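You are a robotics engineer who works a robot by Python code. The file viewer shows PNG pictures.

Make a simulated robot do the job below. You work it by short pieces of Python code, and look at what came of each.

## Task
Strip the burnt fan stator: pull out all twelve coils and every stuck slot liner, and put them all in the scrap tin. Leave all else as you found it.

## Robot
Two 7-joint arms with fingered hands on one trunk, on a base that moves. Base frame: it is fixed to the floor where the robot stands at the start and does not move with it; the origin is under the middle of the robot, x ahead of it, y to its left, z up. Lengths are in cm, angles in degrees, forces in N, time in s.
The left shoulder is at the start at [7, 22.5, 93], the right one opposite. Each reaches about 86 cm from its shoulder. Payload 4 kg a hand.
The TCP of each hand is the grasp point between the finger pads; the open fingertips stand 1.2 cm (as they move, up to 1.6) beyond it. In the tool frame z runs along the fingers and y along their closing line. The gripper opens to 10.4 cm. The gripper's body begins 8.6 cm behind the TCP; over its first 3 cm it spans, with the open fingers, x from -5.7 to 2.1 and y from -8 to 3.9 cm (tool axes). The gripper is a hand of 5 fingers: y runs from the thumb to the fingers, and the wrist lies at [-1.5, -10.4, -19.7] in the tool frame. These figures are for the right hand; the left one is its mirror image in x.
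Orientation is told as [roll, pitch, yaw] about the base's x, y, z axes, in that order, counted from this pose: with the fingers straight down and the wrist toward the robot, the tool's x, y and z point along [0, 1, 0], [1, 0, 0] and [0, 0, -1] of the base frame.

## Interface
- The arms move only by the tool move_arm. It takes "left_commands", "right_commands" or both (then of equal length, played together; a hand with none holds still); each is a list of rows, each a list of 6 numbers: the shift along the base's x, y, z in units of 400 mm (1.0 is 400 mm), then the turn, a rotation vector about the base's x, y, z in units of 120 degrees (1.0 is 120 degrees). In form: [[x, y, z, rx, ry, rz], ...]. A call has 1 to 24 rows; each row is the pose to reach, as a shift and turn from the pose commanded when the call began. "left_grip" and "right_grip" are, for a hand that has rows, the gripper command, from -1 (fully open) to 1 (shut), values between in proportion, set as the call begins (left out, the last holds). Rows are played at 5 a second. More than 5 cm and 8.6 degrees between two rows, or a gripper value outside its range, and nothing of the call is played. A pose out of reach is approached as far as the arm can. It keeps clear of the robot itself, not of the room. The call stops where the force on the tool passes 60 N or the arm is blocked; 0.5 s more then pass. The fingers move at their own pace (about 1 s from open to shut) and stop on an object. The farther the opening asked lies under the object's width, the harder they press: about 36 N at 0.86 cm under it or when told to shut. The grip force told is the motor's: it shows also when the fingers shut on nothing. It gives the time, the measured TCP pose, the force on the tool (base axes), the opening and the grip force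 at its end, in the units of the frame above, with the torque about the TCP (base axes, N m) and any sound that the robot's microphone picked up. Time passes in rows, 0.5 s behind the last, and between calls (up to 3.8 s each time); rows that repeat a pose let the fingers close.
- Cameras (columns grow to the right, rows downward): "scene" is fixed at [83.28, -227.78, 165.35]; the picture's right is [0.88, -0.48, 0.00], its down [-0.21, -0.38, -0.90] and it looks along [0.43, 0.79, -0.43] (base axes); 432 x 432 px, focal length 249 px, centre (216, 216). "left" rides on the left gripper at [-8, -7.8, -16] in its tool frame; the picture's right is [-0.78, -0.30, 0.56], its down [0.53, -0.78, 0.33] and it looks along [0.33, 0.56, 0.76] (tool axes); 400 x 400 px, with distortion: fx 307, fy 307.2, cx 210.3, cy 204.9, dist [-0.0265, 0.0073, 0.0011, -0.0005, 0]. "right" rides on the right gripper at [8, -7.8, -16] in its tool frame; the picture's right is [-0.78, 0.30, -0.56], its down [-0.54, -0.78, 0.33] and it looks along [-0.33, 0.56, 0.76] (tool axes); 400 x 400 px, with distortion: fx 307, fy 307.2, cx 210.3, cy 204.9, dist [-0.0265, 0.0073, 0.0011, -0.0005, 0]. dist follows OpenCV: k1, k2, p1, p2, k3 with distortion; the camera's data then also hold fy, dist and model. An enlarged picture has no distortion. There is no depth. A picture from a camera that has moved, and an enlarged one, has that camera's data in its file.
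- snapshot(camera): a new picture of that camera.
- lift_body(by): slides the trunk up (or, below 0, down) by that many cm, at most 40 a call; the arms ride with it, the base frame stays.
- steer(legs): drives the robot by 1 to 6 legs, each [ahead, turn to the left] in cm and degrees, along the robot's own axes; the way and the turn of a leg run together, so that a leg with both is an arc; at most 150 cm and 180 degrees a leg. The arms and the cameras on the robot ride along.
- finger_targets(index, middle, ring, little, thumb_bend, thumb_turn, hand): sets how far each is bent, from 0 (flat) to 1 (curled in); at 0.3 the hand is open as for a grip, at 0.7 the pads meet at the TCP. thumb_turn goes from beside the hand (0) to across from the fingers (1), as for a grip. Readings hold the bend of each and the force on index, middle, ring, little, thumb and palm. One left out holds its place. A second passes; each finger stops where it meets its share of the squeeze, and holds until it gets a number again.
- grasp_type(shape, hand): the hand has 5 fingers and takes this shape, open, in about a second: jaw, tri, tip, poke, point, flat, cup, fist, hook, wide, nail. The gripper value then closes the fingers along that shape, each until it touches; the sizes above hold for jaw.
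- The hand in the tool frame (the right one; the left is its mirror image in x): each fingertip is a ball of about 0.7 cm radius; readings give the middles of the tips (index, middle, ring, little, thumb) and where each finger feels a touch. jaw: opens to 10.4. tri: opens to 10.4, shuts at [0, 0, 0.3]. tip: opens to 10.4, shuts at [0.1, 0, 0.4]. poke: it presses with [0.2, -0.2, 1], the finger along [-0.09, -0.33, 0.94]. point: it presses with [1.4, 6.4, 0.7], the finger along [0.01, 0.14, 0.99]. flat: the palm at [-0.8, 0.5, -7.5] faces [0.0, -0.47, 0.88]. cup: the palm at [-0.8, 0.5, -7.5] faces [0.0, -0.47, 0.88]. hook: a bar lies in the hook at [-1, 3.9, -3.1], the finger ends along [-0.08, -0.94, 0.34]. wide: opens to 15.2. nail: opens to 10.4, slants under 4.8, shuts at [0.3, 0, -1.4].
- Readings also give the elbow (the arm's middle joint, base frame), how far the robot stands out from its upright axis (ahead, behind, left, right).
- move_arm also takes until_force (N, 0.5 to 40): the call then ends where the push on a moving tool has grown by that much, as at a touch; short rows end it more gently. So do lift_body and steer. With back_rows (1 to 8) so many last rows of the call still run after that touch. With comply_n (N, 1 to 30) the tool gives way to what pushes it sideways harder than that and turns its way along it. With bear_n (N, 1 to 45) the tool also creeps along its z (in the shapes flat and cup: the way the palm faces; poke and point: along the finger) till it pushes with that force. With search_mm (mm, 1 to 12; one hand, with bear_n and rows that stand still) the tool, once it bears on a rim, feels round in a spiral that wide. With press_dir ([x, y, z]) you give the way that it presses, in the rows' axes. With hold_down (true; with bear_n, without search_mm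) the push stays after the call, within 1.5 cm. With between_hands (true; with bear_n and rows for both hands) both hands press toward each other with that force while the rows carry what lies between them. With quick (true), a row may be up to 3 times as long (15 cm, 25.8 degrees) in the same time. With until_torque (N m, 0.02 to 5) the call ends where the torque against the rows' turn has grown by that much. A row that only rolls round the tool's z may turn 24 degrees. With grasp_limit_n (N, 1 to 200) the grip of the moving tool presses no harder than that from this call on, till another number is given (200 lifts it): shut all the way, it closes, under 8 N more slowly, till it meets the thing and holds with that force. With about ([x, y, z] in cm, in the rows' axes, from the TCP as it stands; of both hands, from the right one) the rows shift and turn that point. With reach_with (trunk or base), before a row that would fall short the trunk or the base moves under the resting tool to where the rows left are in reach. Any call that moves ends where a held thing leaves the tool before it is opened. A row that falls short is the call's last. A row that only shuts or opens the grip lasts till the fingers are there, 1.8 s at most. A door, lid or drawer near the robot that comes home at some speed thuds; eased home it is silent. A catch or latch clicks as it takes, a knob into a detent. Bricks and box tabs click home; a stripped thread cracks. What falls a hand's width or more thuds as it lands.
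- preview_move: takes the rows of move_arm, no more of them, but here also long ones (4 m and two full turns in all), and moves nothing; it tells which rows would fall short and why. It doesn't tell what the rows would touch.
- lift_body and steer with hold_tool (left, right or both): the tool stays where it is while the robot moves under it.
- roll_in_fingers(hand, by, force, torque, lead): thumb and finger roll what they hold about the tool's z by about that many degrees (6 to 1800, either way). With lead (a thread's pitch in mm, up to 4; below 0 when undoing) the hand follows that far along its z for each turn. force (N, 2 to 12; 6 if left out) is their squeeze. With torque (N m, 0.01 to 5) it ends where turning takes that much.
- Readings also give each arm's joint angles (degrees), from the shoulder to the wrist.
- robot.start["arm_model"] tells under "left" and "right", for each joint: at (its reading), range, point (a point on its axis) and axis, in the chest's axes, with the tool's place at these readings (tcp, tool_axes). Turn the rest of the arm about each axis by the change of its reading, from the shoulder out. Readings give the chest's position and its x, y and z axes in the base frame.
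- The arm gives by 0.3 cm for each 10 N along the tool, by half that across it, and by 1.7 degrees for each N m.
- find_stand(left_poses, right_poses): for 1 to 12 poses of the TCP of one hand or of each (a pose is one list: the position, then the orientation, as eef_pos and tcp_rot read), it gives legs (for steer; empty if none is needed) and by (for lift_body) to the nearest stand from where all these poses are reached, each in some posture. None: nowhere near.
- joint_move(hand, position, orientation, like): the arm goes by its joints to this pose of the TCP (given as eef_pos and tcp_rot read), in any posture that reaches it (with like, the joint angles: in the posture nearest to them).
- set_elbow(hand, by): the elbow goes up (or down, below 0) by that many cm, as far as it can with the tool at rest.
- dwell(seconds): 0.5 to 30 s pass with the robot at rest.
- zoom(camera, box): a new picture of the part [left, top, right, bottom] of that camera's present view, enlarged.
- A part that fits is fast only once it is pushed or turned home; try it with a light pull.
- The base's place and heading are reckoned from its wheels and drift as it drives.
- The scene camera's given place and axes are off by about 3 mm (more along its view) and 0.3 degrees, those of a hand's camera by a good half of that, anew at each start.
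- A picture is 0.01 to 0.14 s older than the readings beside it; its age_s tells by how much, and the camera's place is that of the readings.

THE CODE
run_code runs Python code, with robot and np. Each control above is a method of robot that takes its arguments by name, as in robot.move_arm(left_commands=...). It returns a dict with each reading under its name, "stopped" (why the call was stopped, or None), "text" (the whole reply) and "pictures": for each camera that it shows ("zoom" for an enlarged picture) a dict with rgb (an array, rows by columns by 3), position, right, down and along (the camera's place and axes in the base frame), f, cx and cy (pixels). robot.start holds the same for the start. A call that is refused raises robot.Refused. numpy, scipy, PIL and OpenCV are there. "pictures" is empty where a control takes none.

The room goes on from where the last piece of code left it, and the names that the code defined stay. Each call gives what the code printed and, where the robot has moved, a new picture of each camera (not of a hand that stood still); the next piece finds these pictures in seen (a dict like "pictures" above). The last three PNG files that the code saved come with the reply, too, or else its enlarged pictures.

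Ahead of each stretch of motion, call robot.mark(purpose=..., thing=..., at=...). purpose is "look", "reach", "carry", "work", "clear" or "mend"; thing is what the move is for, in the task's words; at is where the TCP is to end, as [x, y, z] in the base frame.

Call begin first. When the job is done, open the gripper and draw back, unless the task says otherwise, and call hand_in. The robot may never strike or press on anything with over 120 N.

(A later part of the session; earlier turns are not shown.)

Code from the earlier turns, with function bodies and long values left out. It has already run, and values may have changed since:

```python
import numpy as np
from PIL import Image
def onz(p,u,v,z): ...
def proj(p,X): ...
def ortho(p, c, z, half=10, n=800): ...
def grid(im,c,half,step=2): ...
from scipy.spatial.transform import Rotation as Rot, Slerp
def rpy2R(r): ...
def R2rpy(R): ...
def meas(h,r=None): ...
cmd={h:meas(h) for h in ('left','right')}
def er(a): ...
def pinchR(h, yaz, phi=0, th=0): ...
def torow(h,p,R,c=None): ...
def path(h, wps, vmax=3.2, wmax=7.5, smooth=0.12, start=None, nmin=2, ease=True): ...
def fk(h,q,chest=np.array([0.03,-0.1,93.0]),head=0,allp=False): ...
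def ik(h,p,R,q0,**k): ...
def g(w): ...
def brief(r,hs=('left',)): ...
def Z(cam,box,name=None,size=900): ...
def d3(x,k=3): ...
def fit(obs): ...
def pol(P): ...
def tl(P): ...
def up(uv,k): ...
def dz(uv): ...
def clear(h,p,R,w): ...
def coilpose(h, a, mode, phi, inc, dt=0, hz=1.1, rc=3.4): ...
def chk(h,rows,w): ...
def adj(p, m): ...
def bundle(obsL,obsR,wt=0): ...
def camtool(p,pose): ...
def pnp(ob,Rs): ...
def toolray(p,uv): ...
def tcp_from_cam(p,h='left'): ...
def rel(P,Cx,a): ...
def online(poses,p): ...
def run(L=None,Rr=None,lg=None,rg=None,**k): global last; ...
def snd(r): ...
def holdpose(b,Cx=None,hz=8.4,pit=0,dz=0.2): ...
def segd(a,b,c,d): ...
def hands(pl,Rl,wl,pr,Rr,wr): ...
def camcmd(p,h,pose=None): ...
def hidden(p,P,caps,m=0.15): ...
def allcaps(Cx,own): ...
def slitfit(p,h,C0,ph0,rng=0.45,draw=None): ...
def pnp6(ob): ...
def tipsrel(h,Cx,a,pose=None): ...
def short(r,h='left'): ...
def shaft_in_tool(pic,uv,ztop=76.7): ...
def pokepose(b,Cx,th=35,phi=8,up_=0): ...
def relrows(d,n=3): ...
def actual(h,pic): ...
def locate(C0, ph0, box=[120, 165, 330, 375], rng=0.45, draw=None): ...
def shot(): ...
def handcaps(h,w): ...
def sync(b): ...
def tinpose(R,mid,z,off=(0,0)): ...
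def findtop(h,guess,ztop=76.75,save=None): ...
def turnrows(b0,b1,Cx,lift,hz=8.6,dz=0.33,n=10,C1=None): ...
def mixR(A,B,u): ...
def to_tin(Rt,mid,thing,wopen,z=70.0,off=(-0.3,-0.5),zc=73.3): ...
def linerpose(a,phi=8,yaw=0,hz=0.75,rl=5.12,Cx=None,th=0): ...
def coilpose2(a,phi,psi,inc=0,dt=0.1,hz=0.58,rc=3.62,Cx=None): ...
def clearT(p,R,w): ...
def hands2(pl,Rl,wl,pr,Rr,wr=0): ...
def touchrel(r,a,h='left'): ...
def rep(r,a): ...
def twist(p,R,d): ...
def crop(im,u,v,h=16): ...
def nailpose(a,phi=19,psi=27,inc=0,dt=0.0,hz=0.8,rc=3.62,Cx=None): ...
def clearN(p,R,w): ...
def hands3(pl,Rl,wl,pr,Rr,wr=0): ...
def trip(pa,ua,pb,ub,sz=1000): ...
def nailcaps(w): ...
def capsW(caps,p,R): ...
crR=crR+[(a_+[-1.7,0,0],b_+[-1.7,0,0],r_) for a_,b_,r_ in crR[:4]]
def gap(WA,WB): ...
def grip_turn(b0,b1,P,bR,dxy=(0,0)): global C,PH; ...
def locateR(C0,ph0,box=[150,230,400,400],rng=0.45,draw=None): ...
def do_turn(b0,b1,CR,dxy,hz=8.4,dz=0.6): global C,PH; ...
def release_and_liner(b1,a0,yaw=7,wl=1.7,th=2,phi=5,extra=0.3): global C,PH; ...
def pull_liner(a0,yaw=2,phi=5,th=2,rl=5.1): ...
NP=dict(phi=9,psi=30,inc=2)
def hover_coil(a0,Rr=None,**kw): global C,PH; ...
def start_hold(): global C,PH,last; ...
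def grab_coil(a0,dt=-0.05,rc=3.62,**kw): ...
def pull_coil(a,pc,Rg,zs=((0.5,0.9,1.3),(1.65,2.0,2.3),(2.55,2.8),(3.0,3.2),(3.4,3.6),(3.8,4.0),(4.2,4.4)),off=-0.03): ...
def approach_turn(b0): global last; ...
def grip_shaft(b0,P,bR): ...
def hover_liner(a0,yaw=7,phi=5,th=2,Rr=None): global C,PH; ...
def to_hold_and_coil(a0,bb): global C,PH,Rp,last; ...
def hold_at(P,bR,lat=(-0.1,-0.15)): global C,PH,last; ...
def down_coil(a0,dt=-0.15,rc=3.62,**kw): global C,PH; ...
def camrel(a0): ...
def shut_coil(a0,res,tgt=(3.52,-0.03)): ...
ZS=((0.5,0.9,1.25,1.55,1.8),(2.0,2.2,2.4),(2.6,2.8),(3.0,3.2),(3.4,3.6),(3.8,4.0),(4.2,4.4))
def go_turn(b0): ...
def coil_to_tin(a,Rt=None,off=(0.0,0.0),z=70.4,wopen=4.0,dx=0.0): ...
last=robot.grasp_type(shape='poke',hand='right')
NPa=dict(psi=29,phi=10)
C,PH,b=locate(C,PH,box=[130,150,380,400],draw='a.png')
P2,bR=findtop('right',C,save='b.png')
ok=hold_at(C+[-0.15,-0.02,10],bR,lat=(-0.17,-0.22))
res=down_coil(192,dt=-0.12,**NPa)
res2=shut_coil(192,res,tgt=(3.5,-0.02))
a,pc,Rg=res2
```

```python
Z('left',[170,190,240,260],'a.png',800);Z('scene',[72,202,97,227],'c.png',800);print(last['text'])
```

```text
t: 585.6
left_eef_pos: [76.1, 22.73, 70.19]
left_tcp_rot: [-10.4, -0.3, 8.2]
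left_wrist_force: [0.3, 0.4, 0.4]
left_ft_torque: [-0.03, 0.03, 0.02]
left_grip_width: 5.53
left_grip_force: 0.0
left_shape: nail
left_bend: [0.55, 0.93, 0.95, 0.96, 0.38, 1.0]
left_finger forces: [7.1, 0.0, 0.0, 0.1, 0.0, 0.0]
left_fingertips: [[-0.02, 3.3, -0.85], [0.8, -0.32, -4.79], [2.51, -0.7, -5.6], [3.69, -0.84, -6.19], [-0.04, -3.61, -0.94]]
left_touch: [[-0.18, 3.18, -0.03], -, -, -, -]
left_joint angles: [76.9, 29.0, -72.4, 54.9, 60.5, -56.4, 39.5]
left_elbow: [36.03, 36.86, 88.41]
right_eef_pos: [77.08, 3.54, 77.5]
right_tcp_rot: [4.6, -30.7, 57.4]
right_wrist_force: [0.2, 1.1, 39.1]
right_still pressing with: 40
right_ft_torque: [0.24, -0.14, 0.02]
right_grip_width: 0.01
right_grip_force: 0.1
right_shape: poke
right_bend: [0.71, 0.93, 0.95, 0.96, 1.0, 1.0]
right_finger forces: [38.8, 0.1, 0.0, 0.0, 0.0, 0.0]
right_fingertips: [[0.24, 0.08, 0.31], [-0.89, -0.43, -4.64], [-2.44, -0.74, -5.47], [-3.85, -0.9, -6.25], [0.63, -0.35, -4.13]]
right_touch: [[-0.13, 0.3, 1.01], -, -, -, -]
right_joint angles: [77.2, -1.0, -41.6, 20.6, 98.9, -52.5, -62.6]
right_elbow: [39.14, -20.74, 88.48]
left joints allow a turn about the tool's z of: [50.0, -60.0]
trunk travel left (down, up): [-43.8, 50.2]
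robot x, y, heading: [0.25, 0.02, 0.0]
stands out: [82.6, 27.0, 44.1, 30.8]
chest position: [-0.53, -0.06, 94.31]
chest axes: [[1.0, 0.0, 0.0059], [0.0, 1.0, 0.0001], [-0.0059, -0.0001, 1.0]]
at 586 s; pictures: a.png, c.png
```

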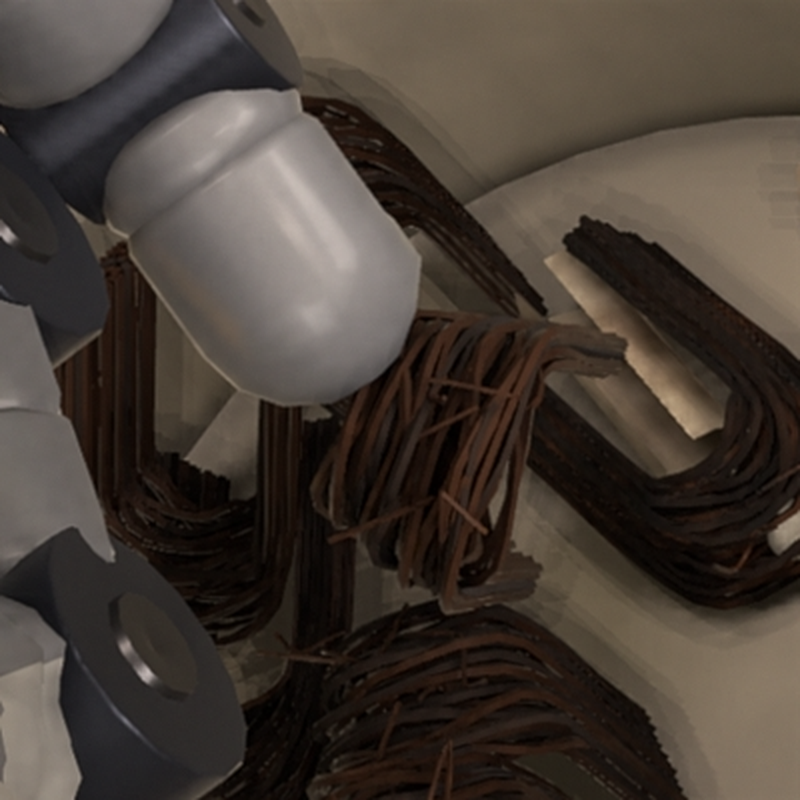

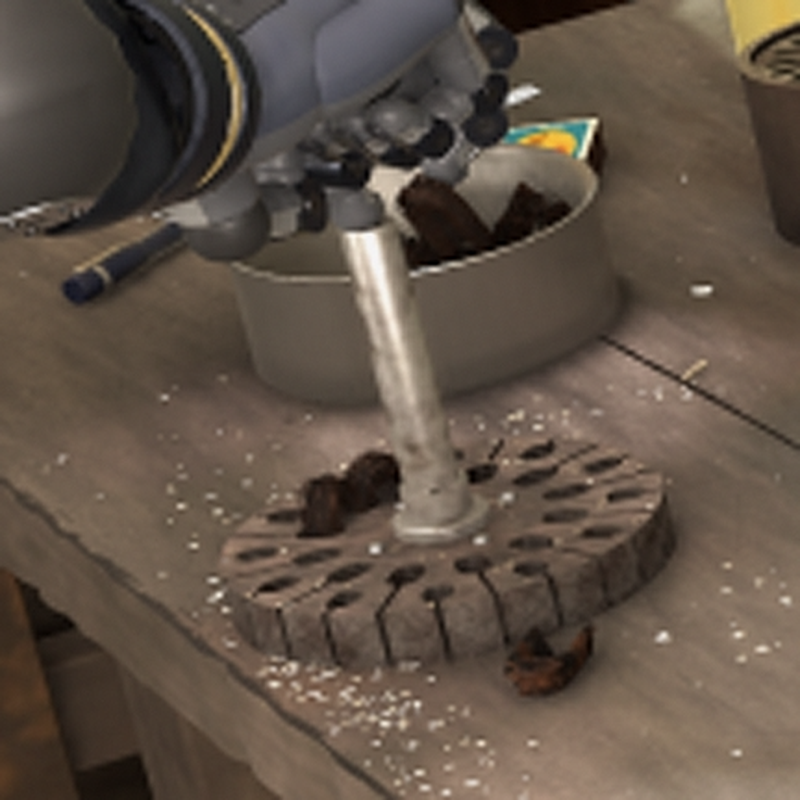

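```python
p0,Ra=cmd['left']
robot.mark(purpose='clear',thing='let the coil go',at=list(p0+[-1.6,0.2,0.9]))
r=run(L=[(p0+np.array([-1.6,0.2,0.9])*s,Ra) for s in (0.45,0.9,1,1)],lg=g(8.0));short(r)
Z('left',[110,150,330,370],'a.png',700);
```

```text
586.8 None z [74.45, 22.8, 71.01] F [-0.6, -0.9, 0.1] w 7.86 tips [0.0, 4.68, 0.39] [-0.02, -4.83, 0.27] ff 0.1 0.0 touch [] | R [-0.3, 1.7, 39.2] [77.07, 3.53, 77.47]
at 587 s; pictures: scene, left, a.png
```

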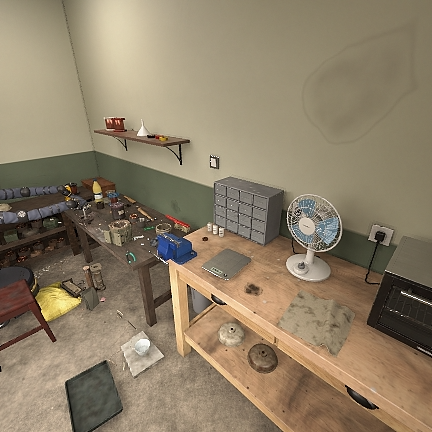

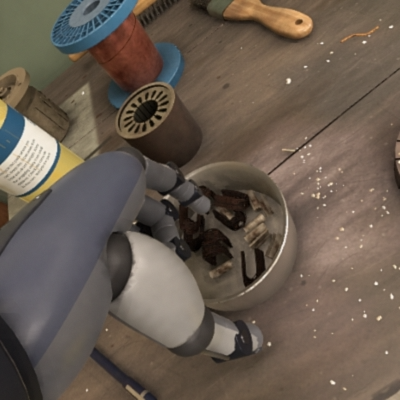

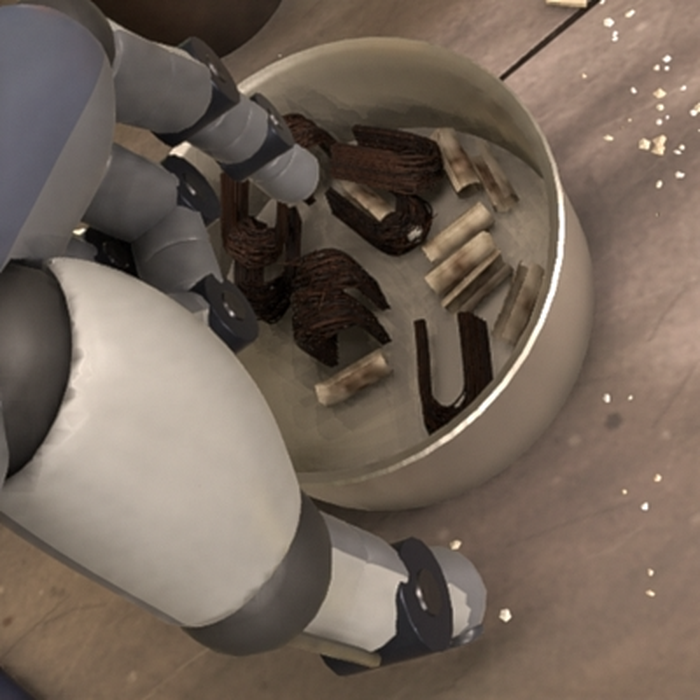

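```python
hover_coil(162)
C,PH,b=locate(C,PH,box=[130,150,380,400]);sync(b)
res=down_coil(162,dt=-0.12)
res2=shut_coil(162,res,tgt=(3.52,-0.05))
```

```text
9 0.7 [7.74, 5.32, 2.94, 1.23, 0.44]
589.1 None z [74.58, 6.31, 67.5] F [0.1, -0.1, 0.4] w 1.62 tips [-0.28, 1.56, -1.39] [-0.27, -1.5, -1.51] ff 0.0 0.1 touch [] | R [1.7, 2.4, 38.7] [77.05, 3.58, 77.38]
fit [ 77.16   3.93 342.85] n 15 inl 15 sd [0.02 0.02 0.19]
bias [ 0.44  0.05 -0.59]
590.4 None None p [ 3.5   0.07 -0.55] F [ 0.6 -1.   1.7] gf 0.0 ff 0.1 1.5 tips [[2.17, -0.63, 0.93], [4.99, 0.88, 1.02]] touch [[5.19, 0.8, 0.16]] tool [-0.28, 1.56, -1.39] [-0.22, -1.63, -1.62] R [0.8, 0.0, 37.5]
fit [ 77.22   3.91 342.93] n 18 inl 18 sd [0.02 0.01 0.18]
cam (array([ 3.52,  0.01, -0.57]), np.float64(29.8))
fit [ 77.22   3.91 342.93] n 18 inl 18 sd [0.02 0.01 0.18]
corr [ 0.   -0.06]
591.4 None None p [ 3.38 -0.05 -0.7 ] F [-2.3 -0.6  3.9] gf 10.1 ff 10.0 7.0 tips [[2.23, -0.54, 0.83], [4.49, 0.64, 0.83]] touch [[2.79, -0.56, 0.1], [3.99, 0.87, 0.31]] tool [-0.39, 1.29, -1.44] [-0.3, -1.25, -1.55] R [1.1, 1.4, 38.5]
592.6 None None p [ 3.44  0.01 -0.66] F [-0.9 -0.4  5.8] gf 35.6 ff 29.1 26.8 tips [[2.29, -0.51, 0.73], [4.55, 0.55, 0.89]] touch [[2.9, -0.58, 0.12], [3.82, 0.87, 0.28]] tool [-0.33, 1.32, -1.3] [-0.19, -1.17, -1.59] R [2.3, 1.8, 37.6]
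fit [ 77.21   3.78 342.77] n 16 inl 16 sd [0.03 0.01 0.2 ]
cam (array([ 3.58,  0.01, -0.64]), np.float64(29.5))
at 593 s; pictures: scene, left, a.png, b.png
```

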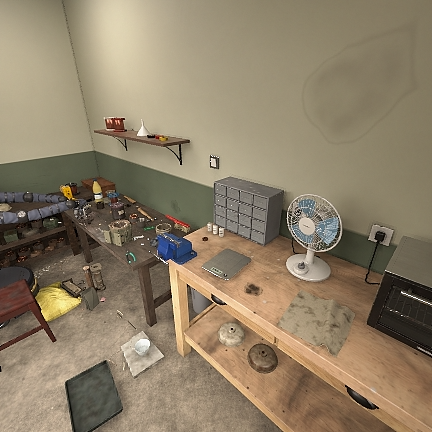

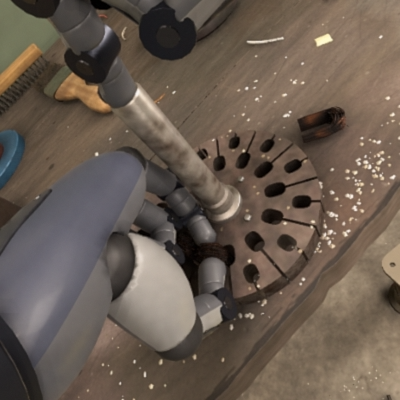

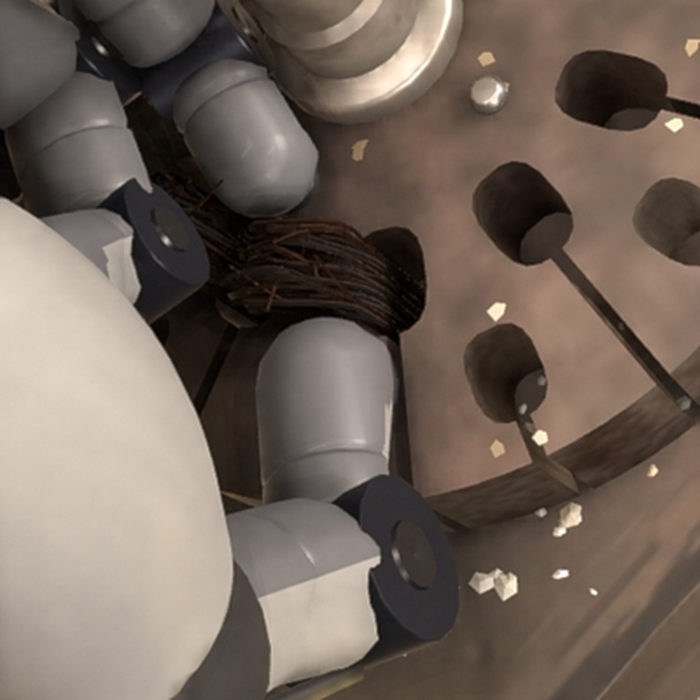

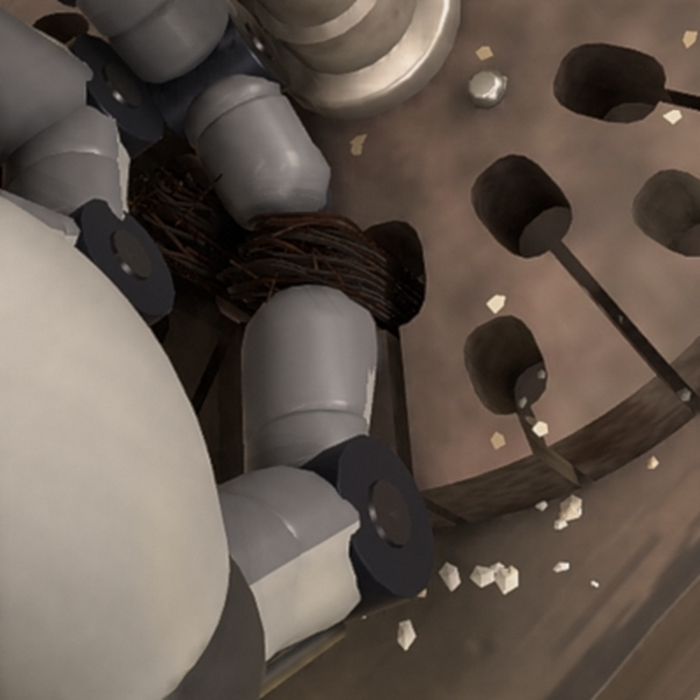

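```python
a,pc,Rg=res2
r=pull_coil(a,pc,Rg,zs=ZS,off=0.0)
Z('left',[150,200,290,340],'a.png',700);
```

```text
594.1 None None p [ 3.63 -0.03 -0.28] F [ -4.8   0.  -16.1] gf 35.2 ff 27.4 22.7 tips [[2.42, -0.57, 0.99], [4.59, 0.42, 1.18]] touch [[3.04, -0.61, 0.34], [3.89, 0.63, 0.61]] tool [-0.32, 1.35, -1.2] [-0.15, -1.01, -1.48] R [-2.2, 2.6, 41.5]
595.0 None None p [ 3.54  0.08 -0.2 ] F [ -7.9   0.2 -22.5] gf 35.9 ff 28.0 29.3 tips [[2.43, -0.37, 0.94], [4.39, 0.31, 1.32]] touch [[3.0, -0.43, 0.34], [3.82, 0.45, 1.21]] tool [-0.33, 1.22, -1.07] [-0.02, -0.81, -1.56] R [-2.9, 3.6, 42.1]
595.6 None None p [ 3.57  0.1  -0.16] F [ -8.5  -1.7 -26.2] gf 36.1 ff 27.9 32.4 tips [[2.32, -0.41, 1.05], [4.39, 0.45, 1.25]] touch [[3.02, -0.45, 0.34], [3.82, 0.44, 1.14]] tool [-0.36, 1.36, -1.13] [-0.12, -0.85, -1.43] R [-4.7, 1.2, 43.3]
596.5 None pop p [ 3.54 -0.    2.1 ] F [-0.6  0.5  0.2] gf 15.8 ff 31.6 21.9 tips [[2.92, -0.22, 3.56], [4.29, 0.24, 3.74]] touch [[2.93, -0.09, 3.37], [3.85, 0.04, 3.69]] tool [-0.36, 0.7, -1.39] [-0.11, -0.71, -1.67] R [-0.3, -0.4, 38.2]
at 596 s; pictures: scene, left, a.png
```

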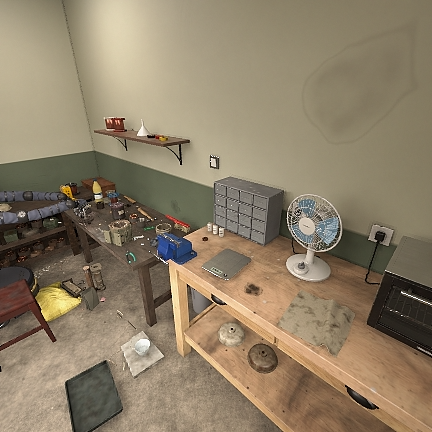

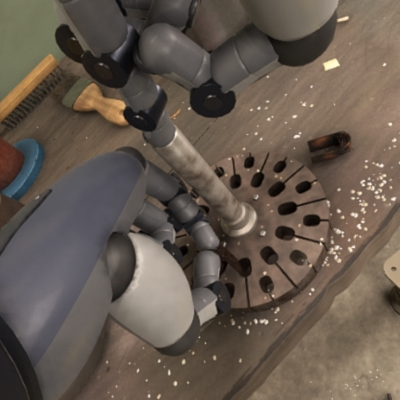

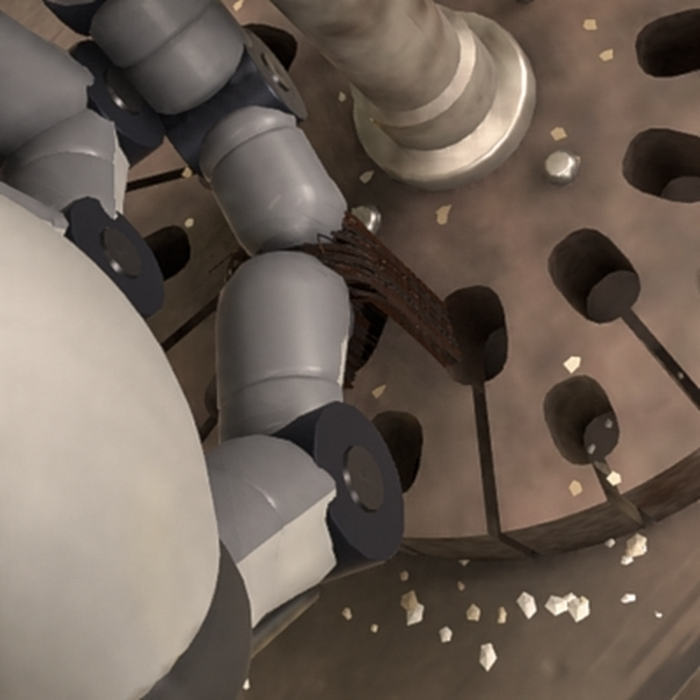

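```python
Z('scene',[72,205,102,235],'c.png',800);p=robot.snapshot(camera='right')['pictures']['right'];Image.fromarray(p['rgb']).resize((900,900),Image.LANCZOS).save('b.png');Z('left',[150,200,230,280],'a.png',800);print(last['text'])
```

```text
t: 596.5
left_eef_pos: [74.27, 5.97, 68.82]
left_tcp_rot: [-9.3, -2.2, -5.0]
left_wrist_force: [0.2, -0.7, 0.2]
left_ft_torque: [0.0, 0.01, 0.02]
left_grip_width: 0.08
left_grip_force: 15.8
left_shape: nail
left_bend: [0.75, 1.0, 1.0, 1.0, 1.0, 1.0]
left_finger forces: [31.6, 0.0, 0.0, 0.0, 21.9, 0.0]
left_fingertips: [[-0.36, 0.7, -1.39], [0.85, -0.12, -6.08], [2.53, -0.38, -6.74], [3.71, -0.56, -7.04], [-0.11, -0.71, -1.67]]
left_touch: [[-0.43, 0.62, -1.19], -, -, -, [-0.14, -0.23, -1.6]]
left_joint angles: [76.5, 15.6, -75.8, 56.0, 56.4, -54.7, 41.8]
left_elbow: [38.59, 29.2, 86.99]
right_eef_pos: [76.97, 3.44, 77.39]
right_tcp_rot: [4.6, -30.6, 57.4]
right_wrist_force: [-0.3, -0.4, 38.2]
right_still pressing with: 40
right_ft_torque: [0.27, -0.18, -0.02]
right_grip_width: 0.01
right_grip_force: 0.1
right_shape: poke
right_bend: [0.7, 0.93, 0.95, 0.96, 1.0, 1.0]
right_finger forces: [38.2, 0.0, 0.0, 0.0, 0.0, 0.0]
right_fingertips: [[0.23, 0.08, 0.36], [-0.89, -0.43, -4.64], [-2.44, -0.74, -5.47], [-3.85, -0.9, -6.25], [0.63, -0.35, -4.13]]
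right_touch: [[-0.13, 0.3, 0.84], -, -, -, -]
right_joint angles: [77.1, -0.7, -41.8, 21.3, 98.7, -52.4, -62.1]
right_elbow: [39.44, -20.68, 88.39]
left joints allow a turn about the tool's z of: [50.0, -60.0]
trunk travel left (down, up): [-43.8, 50.2]
robot x, y, heading: [0.24, 0.02, 0.0]
stands out: [81.9, 27.0, 37.1, 30.8]
chest position: [-0.48, -0.03, 94.17]
chest axes: [[1.0, 0.0002, 0.006], [-0.0002, 1.0, 0.0002], [-0.006, -0.0002, 1.0]]
heard: pop
at 596 s; pictures: c.png, b.png, a.png
```

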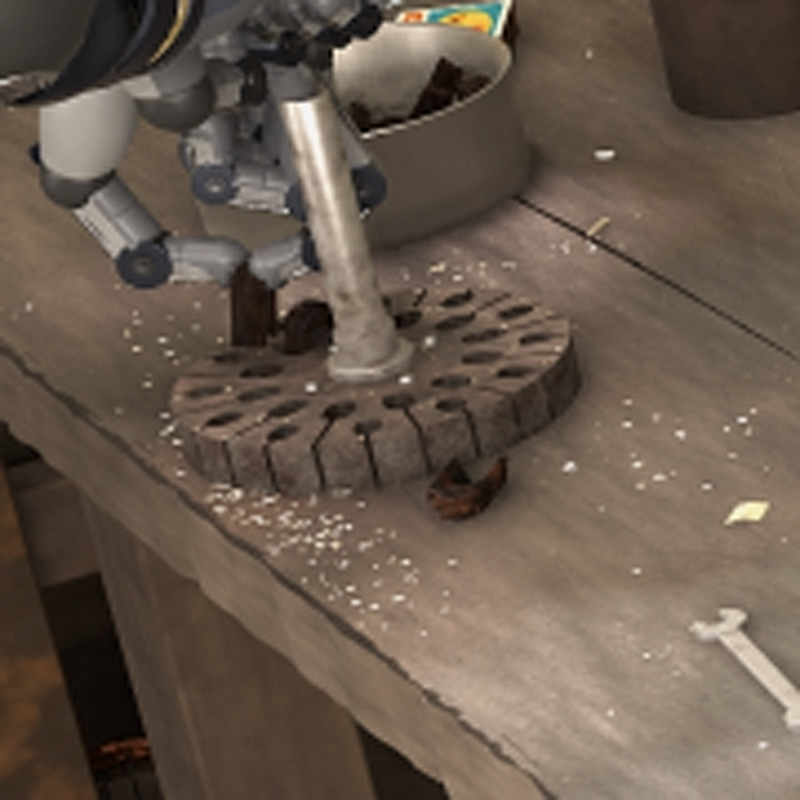

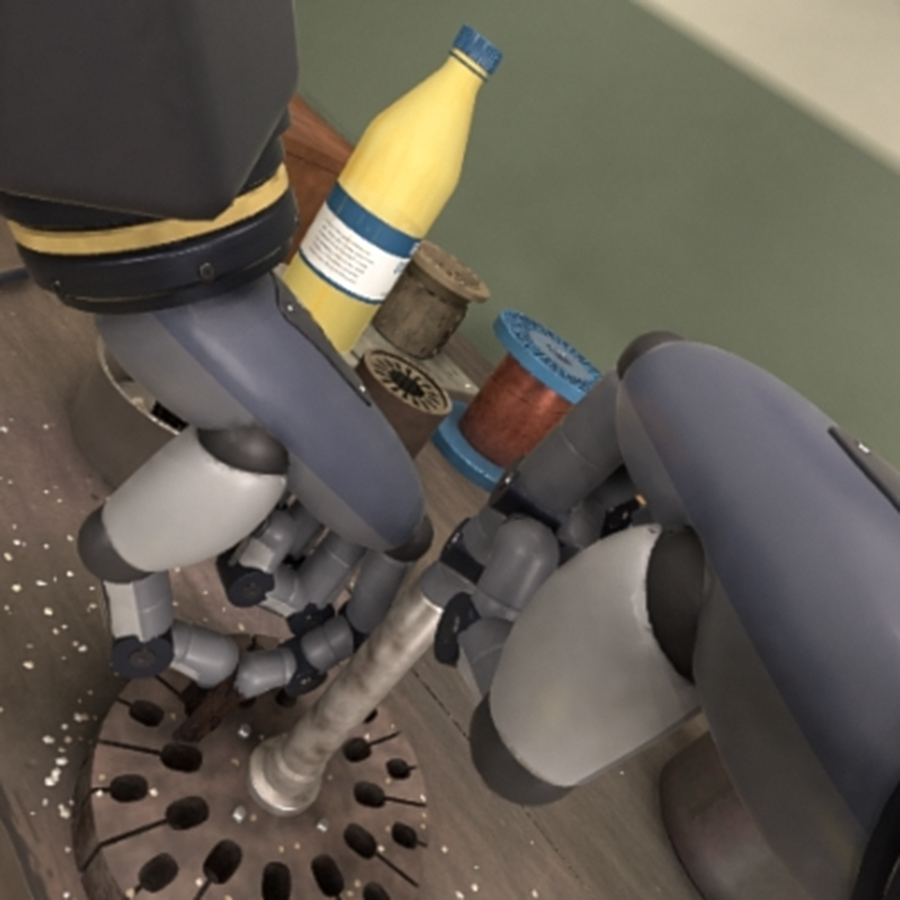

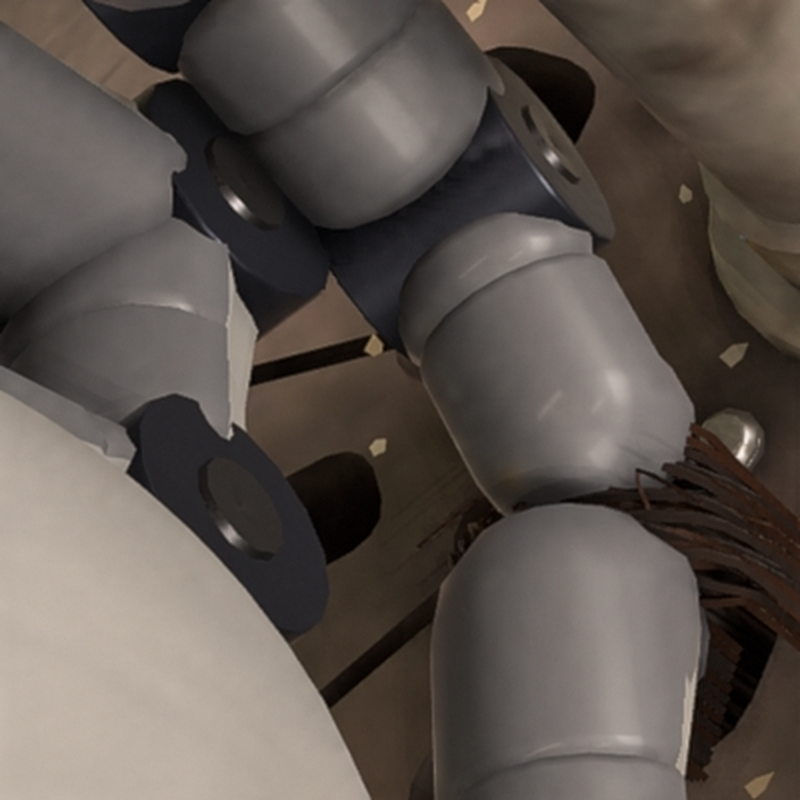

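```python
coil_to_tin(a,off=(-2.0,-0.4),z=70.8,wopen=4.5,dx=1.0)
```

```text
10 [0.7, 1.8, 4.0, 6.4, 8.8] [0.51, 1.51, 3.84, 6.51] [(6.3, 68.1), (7.4, 68.5), (9.8, 69.1), (12.2, 69.6), (14.6, 70.0), (17.0, 70.1), (19.4, 70.1), (21.5, 69.5), (22.7, 68.2), (23.1, 67.5)]
599.0 None z [75.03, 23.08, 69.29] F [-0.1, -0.4, 0.8] w 0.04 tips [-0.64, 0.69, -1.3] [-0.11, -0.71, -1.67] ff 19.2 14.6 touch [[-0.57, 0.65, -1.21], [-0.31, -0.19, -1.44]] | R [-0.2, 0.3, 38.1] [77.02, 3.49, 77.42]
601.5 None z [76.19, 23.14, 70.74] F [0.4, -0.6, 0.9] w 4.54 tips [-0.11, 3.04, -1.34] [-0.19, -2.92, -1.43] ff 0.1 0.1 touch [] | R [-0.6, 0.3, 38.1] [77.02, 3.49, 77.42]
at 601 s; pictures: scene, left, b.png, a.png
```

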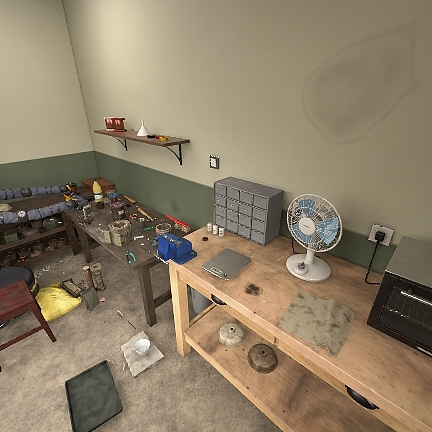

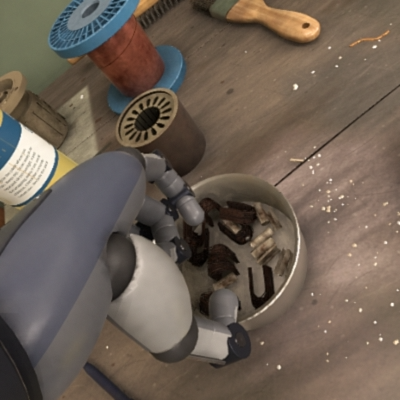

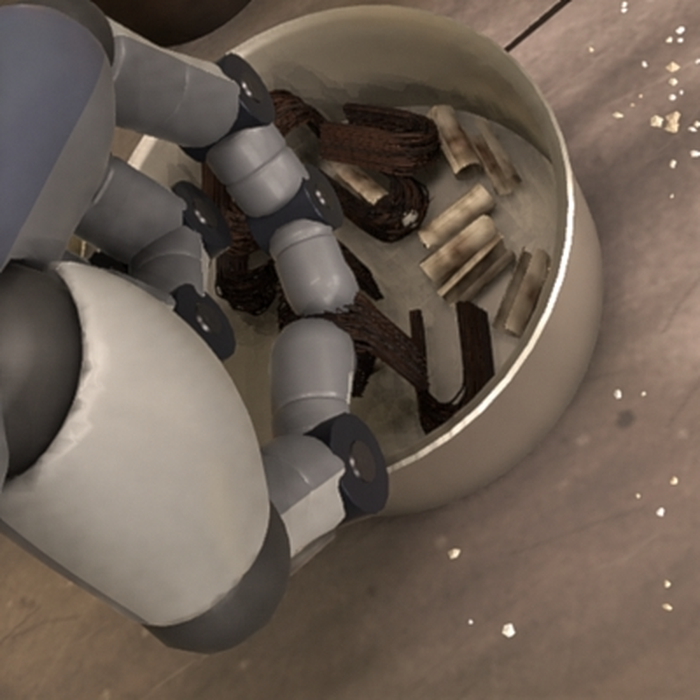

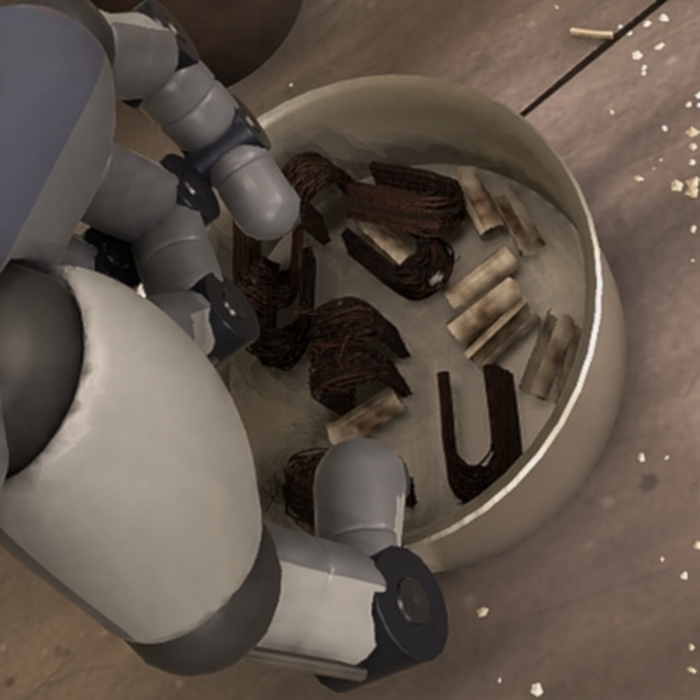

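```python
NPb=dict(psi=31)
hover_coil(132,**NPb);print(last['left_joint angles'])
C,PH,b=locate(C,PH,box=[130,150,380,400]);sync(b)
res=down_coil(132,dt=-0.12,**NPb)
res2=shut_coil(132,res,tgt=(3.52,-0.05));print(last['left_joint angles'])
```

```text
9 0.7 [7.01, 5.09, 3.02, 1.34, 0.49]
603.8 None z [75.74, 7.47, 68.13] F [-0.8, 0.1, 0.1] w 1.57 tips [-0.27, 1.5, -1.44] [-0.26, -1.63, -1.5] ff 0.0 0.0 touch [] | R [0.9, 0.4, 38.6] [77.03, 3.49, 77.44]
[76.7, 7.1, -61.9, 27.3, 82.3, -55.5, -20.7]
fit [ 77.21   3.81 342.8 ] n 15 inl 15 sd [0.01 0.02 0.18]
bias [ 0.03 -0.1   0.11]
605.3 None None p [ 3.54 -0.03 -0.53] F [2.3 0.4 3. ] gf 0.1 ff 0.0 3.5 tips [[2.28, -0.75, 0.99], [4.8, 0.84, 1.04]] touch [[5.27, 0.71, 0.12]] tool [-0.27, 1.5, -1.44] [-0.34, -1.47, -1.59] R [1.4, 0.8, 38.0]
fit [ 77.28   3.82 342.93] n 18 inl 18 sd [0.02 0.02 0.15]
cam (array([ 3.56,  0.07, -0.53]), np.float64(31.3))
fit [ 77.28   3.82 342.93] n 18 inl 18 sd [0.02 0.02 0.15]
corr [-0.04 -0.12]
606.6 None None p [ 3.54 -0.18 -0.7 ] F [1.4 3.1 8.1] gf 9.7 ff 9.7 16.2 tips [[2.5, -0.74, 0.69], [4.8, 0.48, 0.86]] touch [[3.03, -0.69, 0.09], [4.35, 0.64, 0.27]] tool [-0.28, 1.23, -1.32] [-0.19, -1.36, -1.6] R [2.2, 1.7, 37.0]
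607.6 None None p [ 3.58 -0.2  -0.65] F [1.7 4.6 8.8] gf 36.2 ff 27.0 34.1 tips [[2.6, -0.47, 0.7], [4.64, 0.54, 0.82]] touch [[3.17, -0.52, 0.13], [4.11, 0.76, 0.29]] tool [-0.48, 1.03, -1.25] [-0.34, -1.23, -1.48] R [2.8, 0.8, 38.3]
fit [ 77.22   3.87 343.02] n 18 inl 18 sd [0.02 0.02 0.15]
cam (array([ 3.46, -0.09, -0.62]), np.float64(30.6))
[76.1, 3.9, -60.1, 20.4, 83.6, -54.1, -26.5]
at 608 s; pictures: scene, left, a.png, b.png
```

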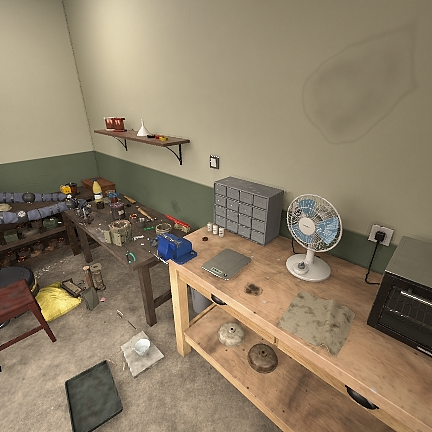

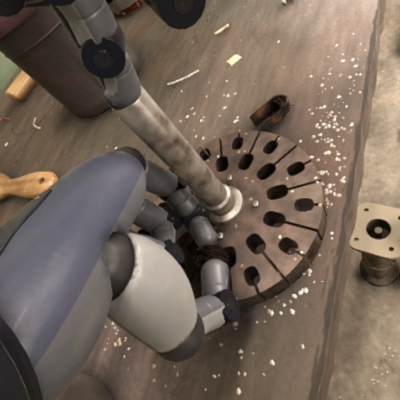

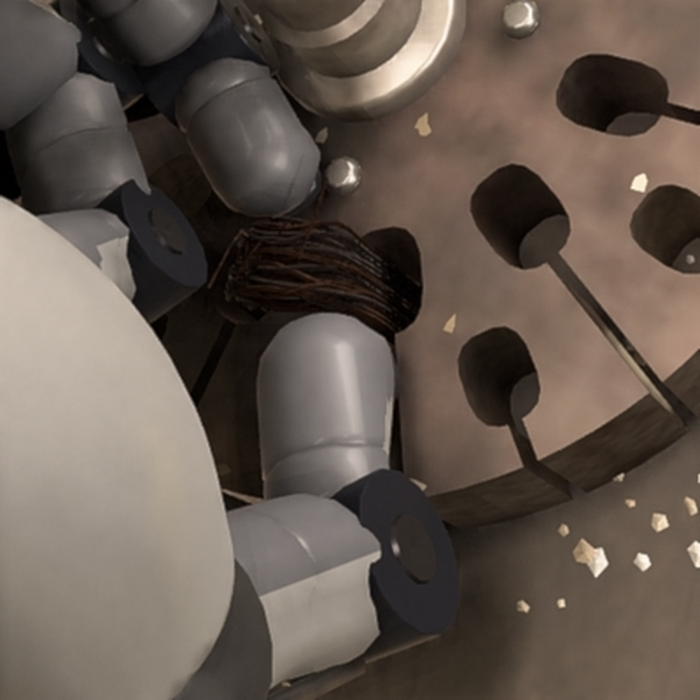

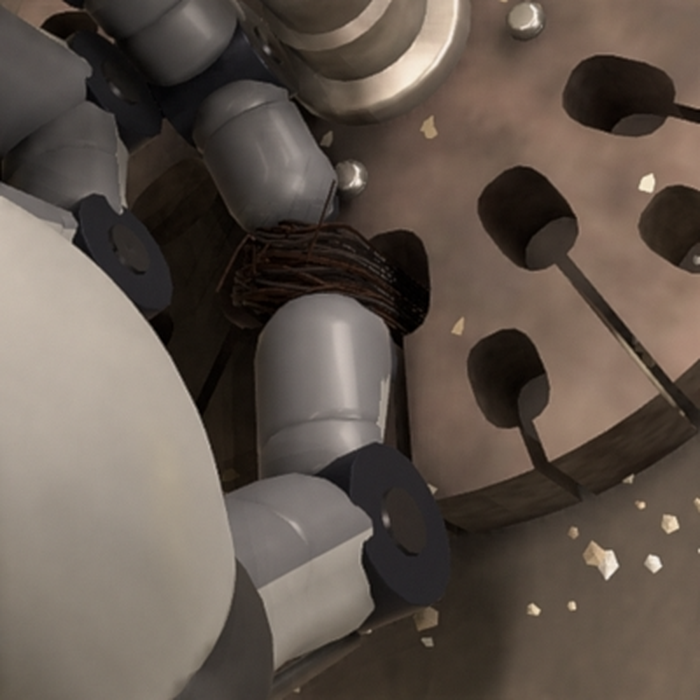

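```python
a,pc,Rg=res2
r=pull_coil(a,pc+0.16*er(a+90),Rg,zs=ZS,off=0.08)
Z('left',[150,200,290,340],'a.png',700);
```

```text
608.8 None None p [ 3.69  0.29 -0.37] F [ -4.4   2.1 -14. ] gf 36.3 ff 33.2 25.5 tips [[3.19, 0.14, 1.1], [4.73, 0.55, 1.06]] touch [[3.22, 0.24, 0.97], [3.95, 0.94, 0.53]] tool [-0.36, 0.54, -1.42] [0.07, -0.99, -1.48] R [-1.0, 2.0, 41.7]
609.9 None None p [ 3.69  0.31 -0.16] F [ -6.1   1.5 -19.9] gf 35.7 ff 34.0 23.1 tips [[3.05, 0.2, 1.09], [4.63, 0.64, 1.12]] touch [[3.18, 0.28, 1.12], [3.99, 0.81, 0.74]] tool [-0.43, 0.63, -1.19] [-0.01, -0.95, -1.31] R [-1.3, 2.7, 42.8]
610.6 None None p [ 3.72  0.3  -0.05] F [ -6.2   1.6 -22.2] gf 36.1 ff 39.0 22.4 tips [[3.04, 0.18, 1.34], [4.46, 0.58, 1.31]] touch [[3.06, 0.23, 1.18], [3.94, 0.72, 0.71]] tool [-0.46, 0.66, -1.32] [-0.08, -0.76, -1.38] R [-2.9, 1.6, 41.7]
611.5 None pop p [ 3.76 -0.02  2.03] F [-0.2 -0.6 -0.8] gf 24.7 ff 56.7 31.0 tips [[3.15, -0.12, 3.29], [4.67, 0.24, 3.51]] touch [[3.27, -0.05, 3.11], [4.07, 0.39, 3.07]] tool [-0.43, 0.62, -1.18] [0.0, -0.86, -1.53] R [0.0, -1.0, 40.7]
at 611 s; pictures: scene, left, a.png
```

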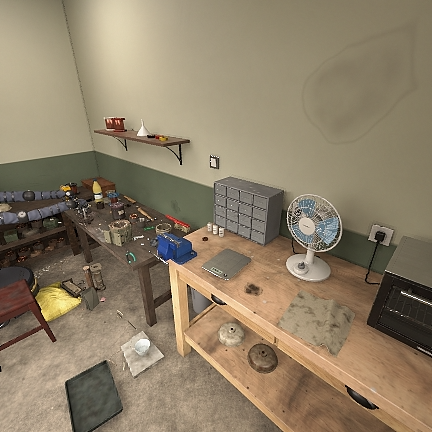

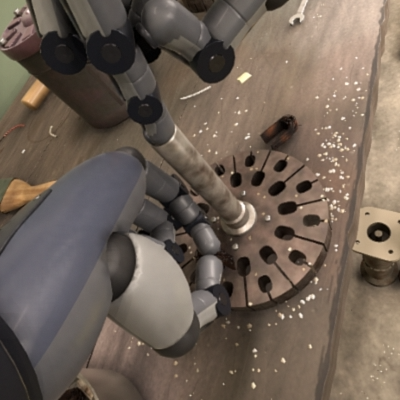

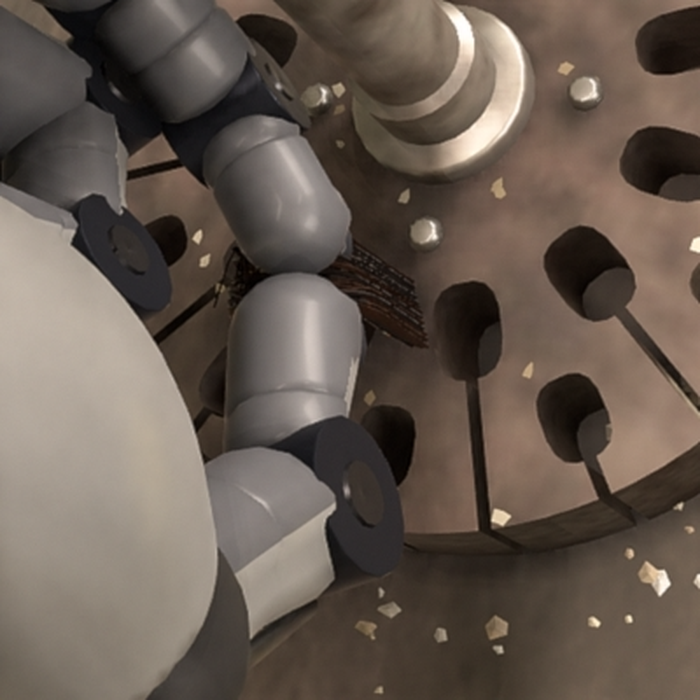

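```python
coil_to_tin(a,off=(-0.4,-1.3),z=70.9,wopen=6.4,dx=-1.9)
```

```text
11 [0.5, 1.5, 3.5, 5.1, 6.7] [0.5, 1.51, 3.55, 5.33] [(7.5, 68.1), (8.6, 68.5), (10.6, 69.0), (11.9, 69.4), (13.2, 69.7), (14.5, 70.0), (16.2, 70.1), (18.5, 70.1), (20.6, 69.5), (21.7, 68.3), (22.2, 67.6)]
614.2 None z [76.65, 22.23, 69.31] F [-0.3, -0.2, -0.4] w 0.05 tips [-0.38, 0.6, -1.43] [-0.11, -0.93, -1.49] ff 35.6 13.6 touch [[-0.34, 0.38, -1.06], [-0.34, -0.57, -1.29]] | R [1.1, 1.2, 38.4] [77.02, 3.43, 77.45]
616.7 None z [74.86, 22.29, 70.69] F [1.1, 0.3, 0.7] w 6.4 tips [-0.11, 3.84, -0.19] [0.03, -3.94, -0.32] ff 0.0 0.1 touch [] | R [2.2, 1.5, 38.9] [77.11, 3.59, 77.45]
at 617 s; pictures: scene, left, b.png, a.png
```

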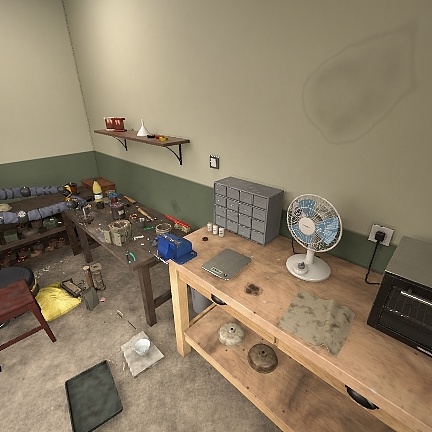

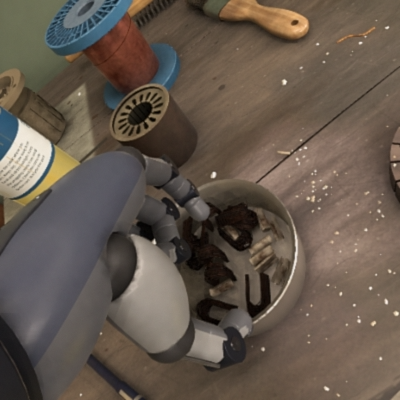

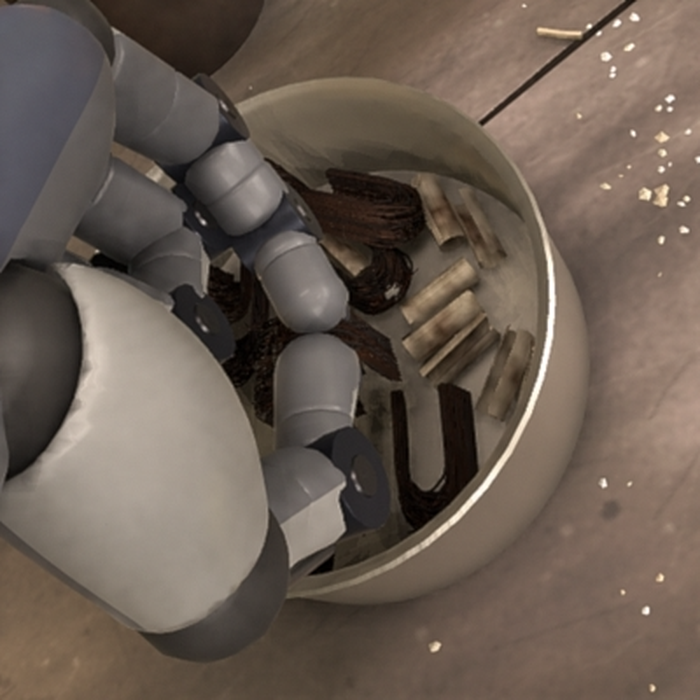

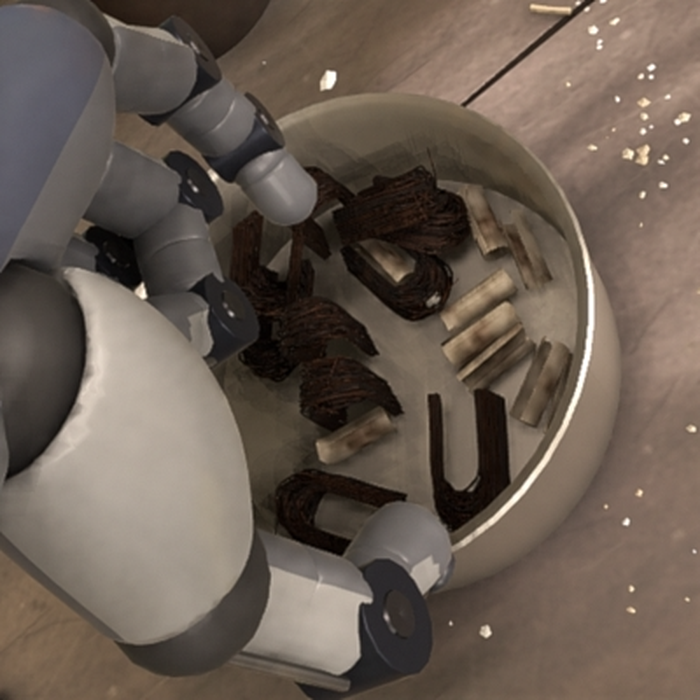

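```python
qR0=np.array([75.9,21.6,-51.6,52.1,95.2,-50.3,-34.3])
NMR=np.array([0.3,-0.1,-1.46])
for yaw in (-7,3,13):
  for phi in (0,10):
    for th in (0,5,8):
        R=pinchR('right',yaw,phi,th);p=np.array([79.7,-4.8,65.7])-R@NMR;q,e=ik('right',p,R,qR0);print(yaw,phi,th,q.round(0),round(e,2))
for th in (35,40,45,50):
    R=pinchR('right',32,5,th);p=np.array([76.0,22.3,71.8])-R@NMR;q,e=ik('right',p,R,qR0);print('tin',th,q.round(0),round(e,2))
```

```text
-7 0 0 [ 81. -12. -83.   7.  60. -49.  35.] 0.77
-7 0 5 [ 80.  -8. -83.  17.  51. -49.  44.] 0.0
-7 0 8 [ 77.  -3. -79.  27.  40. -50.  51.] 0.0
-7 10 0 [ 80.  -9. -78.   8.  65. -45.  32.] 0.0
-7 10 5 [ 76.   0. -72.  30.  46. -47.  47.] 0.0
-7 10 8 [ 73.   2. -68.  35.  38. -48.  50.] 0.0
3 0 0 [ 81. -10. -79.   7.  64. -46.  20.] 0.61
3 0 5 [ 78.  -4. -78.  22.  53. -46.  31.] 0.0
3 0 8 [ 76.  -0. -74.  30.  44. -47.  37.] 0.0
3 10 0 [ 80.  -8. -73.   7.  72. -44.  15.] 0.29
3 10 5 [ 76.   1. -72.  27.  58. -43.  29.] 0.0
3 10 8 [ 73.   4. -68.  33.  50. -43.  33.] 0.0
13 0 0 [ 81.  -9. -75.   7.  70. -45.   4.] 0.72
13 0 5 [ 78.  -3. -75.  20.  62. -43.  14.] 0.0
13 0 8 [ 76.   1. -72.  29.  54. -42.  20.] 0.0
13 10 0 [ 80.  -6. -68.   7.  77. -44.  -1.] 0.87
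13 10 5 [ 78.  -2. -69.  15.  75. -41.   2.] 0.0
13 10 8 [ 75.   3. -69.  26.  68. -39.  10.] 0.0
tin 35 [ 77. -22. -89.  16.  62.  -8.  23.] 0.7
tin 40 [ 74. -22. -79.  16.  35.  -3.  40.] 0.39
tin 45 [ 73. -22. -85.  15. 100.   5. -21.] 0.23
tin 50 [ 71. -22. -87.  15.  86.  11.  -7.] 0.28
at 617 s; pictures: none, as the robot has not moved
```

```python
R0=np.array([[0,1,0],[1,0,0],[0,0,-1.]]).T
def rpy(R): return list(Rot.from_matrix(R@R0.T).as_euler('xyz',degrees=True))
print(rpy(meas('right')[1]),last['right_tcp_rot'])
for yaw,phi,th in ((32,5,45),(32,-10,45),(20,20,45),(10,25,45),(45,-10,50),(20,10,55)):
    R=pinchR('right',yaw,phi,th);p=np.array([76.0,22.0,71.8])-R@NMR;q,e=ik('right',p,R,qR0)
    r=robot.find_stand(right_poses=[list(p)+rpy(R)]);print(yaw,phi,th,q.round(0),round(e,2),r['text'][:200].replace('\n',' | '))
```

```text
[np.float64(4.800000000000001), np.float64(-30.7), np.float64(57.3)] [4.8, -30.7, 57.3]
32 5 45 [ 72. -22. -78.  15.  89.   4. -18.] 0.08 legs: [[0.0, 45.0], [10.61, 0.0], [0.0, -30.0]] | by: 0.0
32 -10 45 [ 73. -22. -89.  23. 158.  22. -84.] 0.35 legs: [[0.0, 45.0], [10.61, 0.0], [0.0, -30.0]] | by: 0.0
20 20 45 [ 72. -22. -85.  14.  81.   7.   8.] 0.14 legs: [[0.0, 45.0], [10.61, 0.0], [0.0, -30.0]] | by: 0.0
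10 25 45 [ 69. -22. -74.  18. 119.  12. -38.] 0.03 legs: [[0.0, 45.0], [10.61, 0.0], [0.0, -45.0]] | by: -20.0
45 -10 50 [ 71. -22. -85.  14.  77.  11.  -9.] 0.1 legs: [[0.0, 45.0], [10.61, 0.0], [0.0, -30.0]] | by: 0.0
20 10 55 [ 69. -22. -88.  18. 113.  22. -32.] 0.35 legs: [[0.0, 45.0], [10.61, 0.0], [0.0, -45.0]] | by: -20.0
at 617 s; pictures: scene
```

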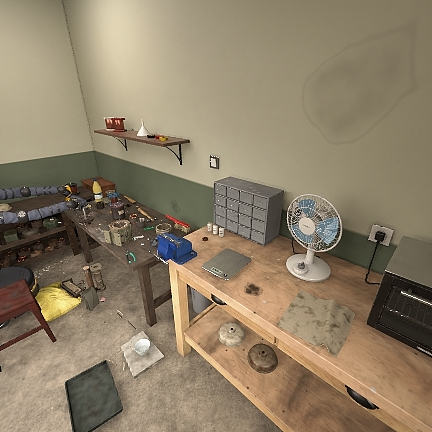

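```python
Z('scene',[0,160,170,330],'a.png',1200);Z('scene',[0,215,100,315],'b.png',1200);Z('scene',[0,170,80,250],'c.png',1200);
```

```text
at 617 s; pictures: a.png, b.png, c.png
```

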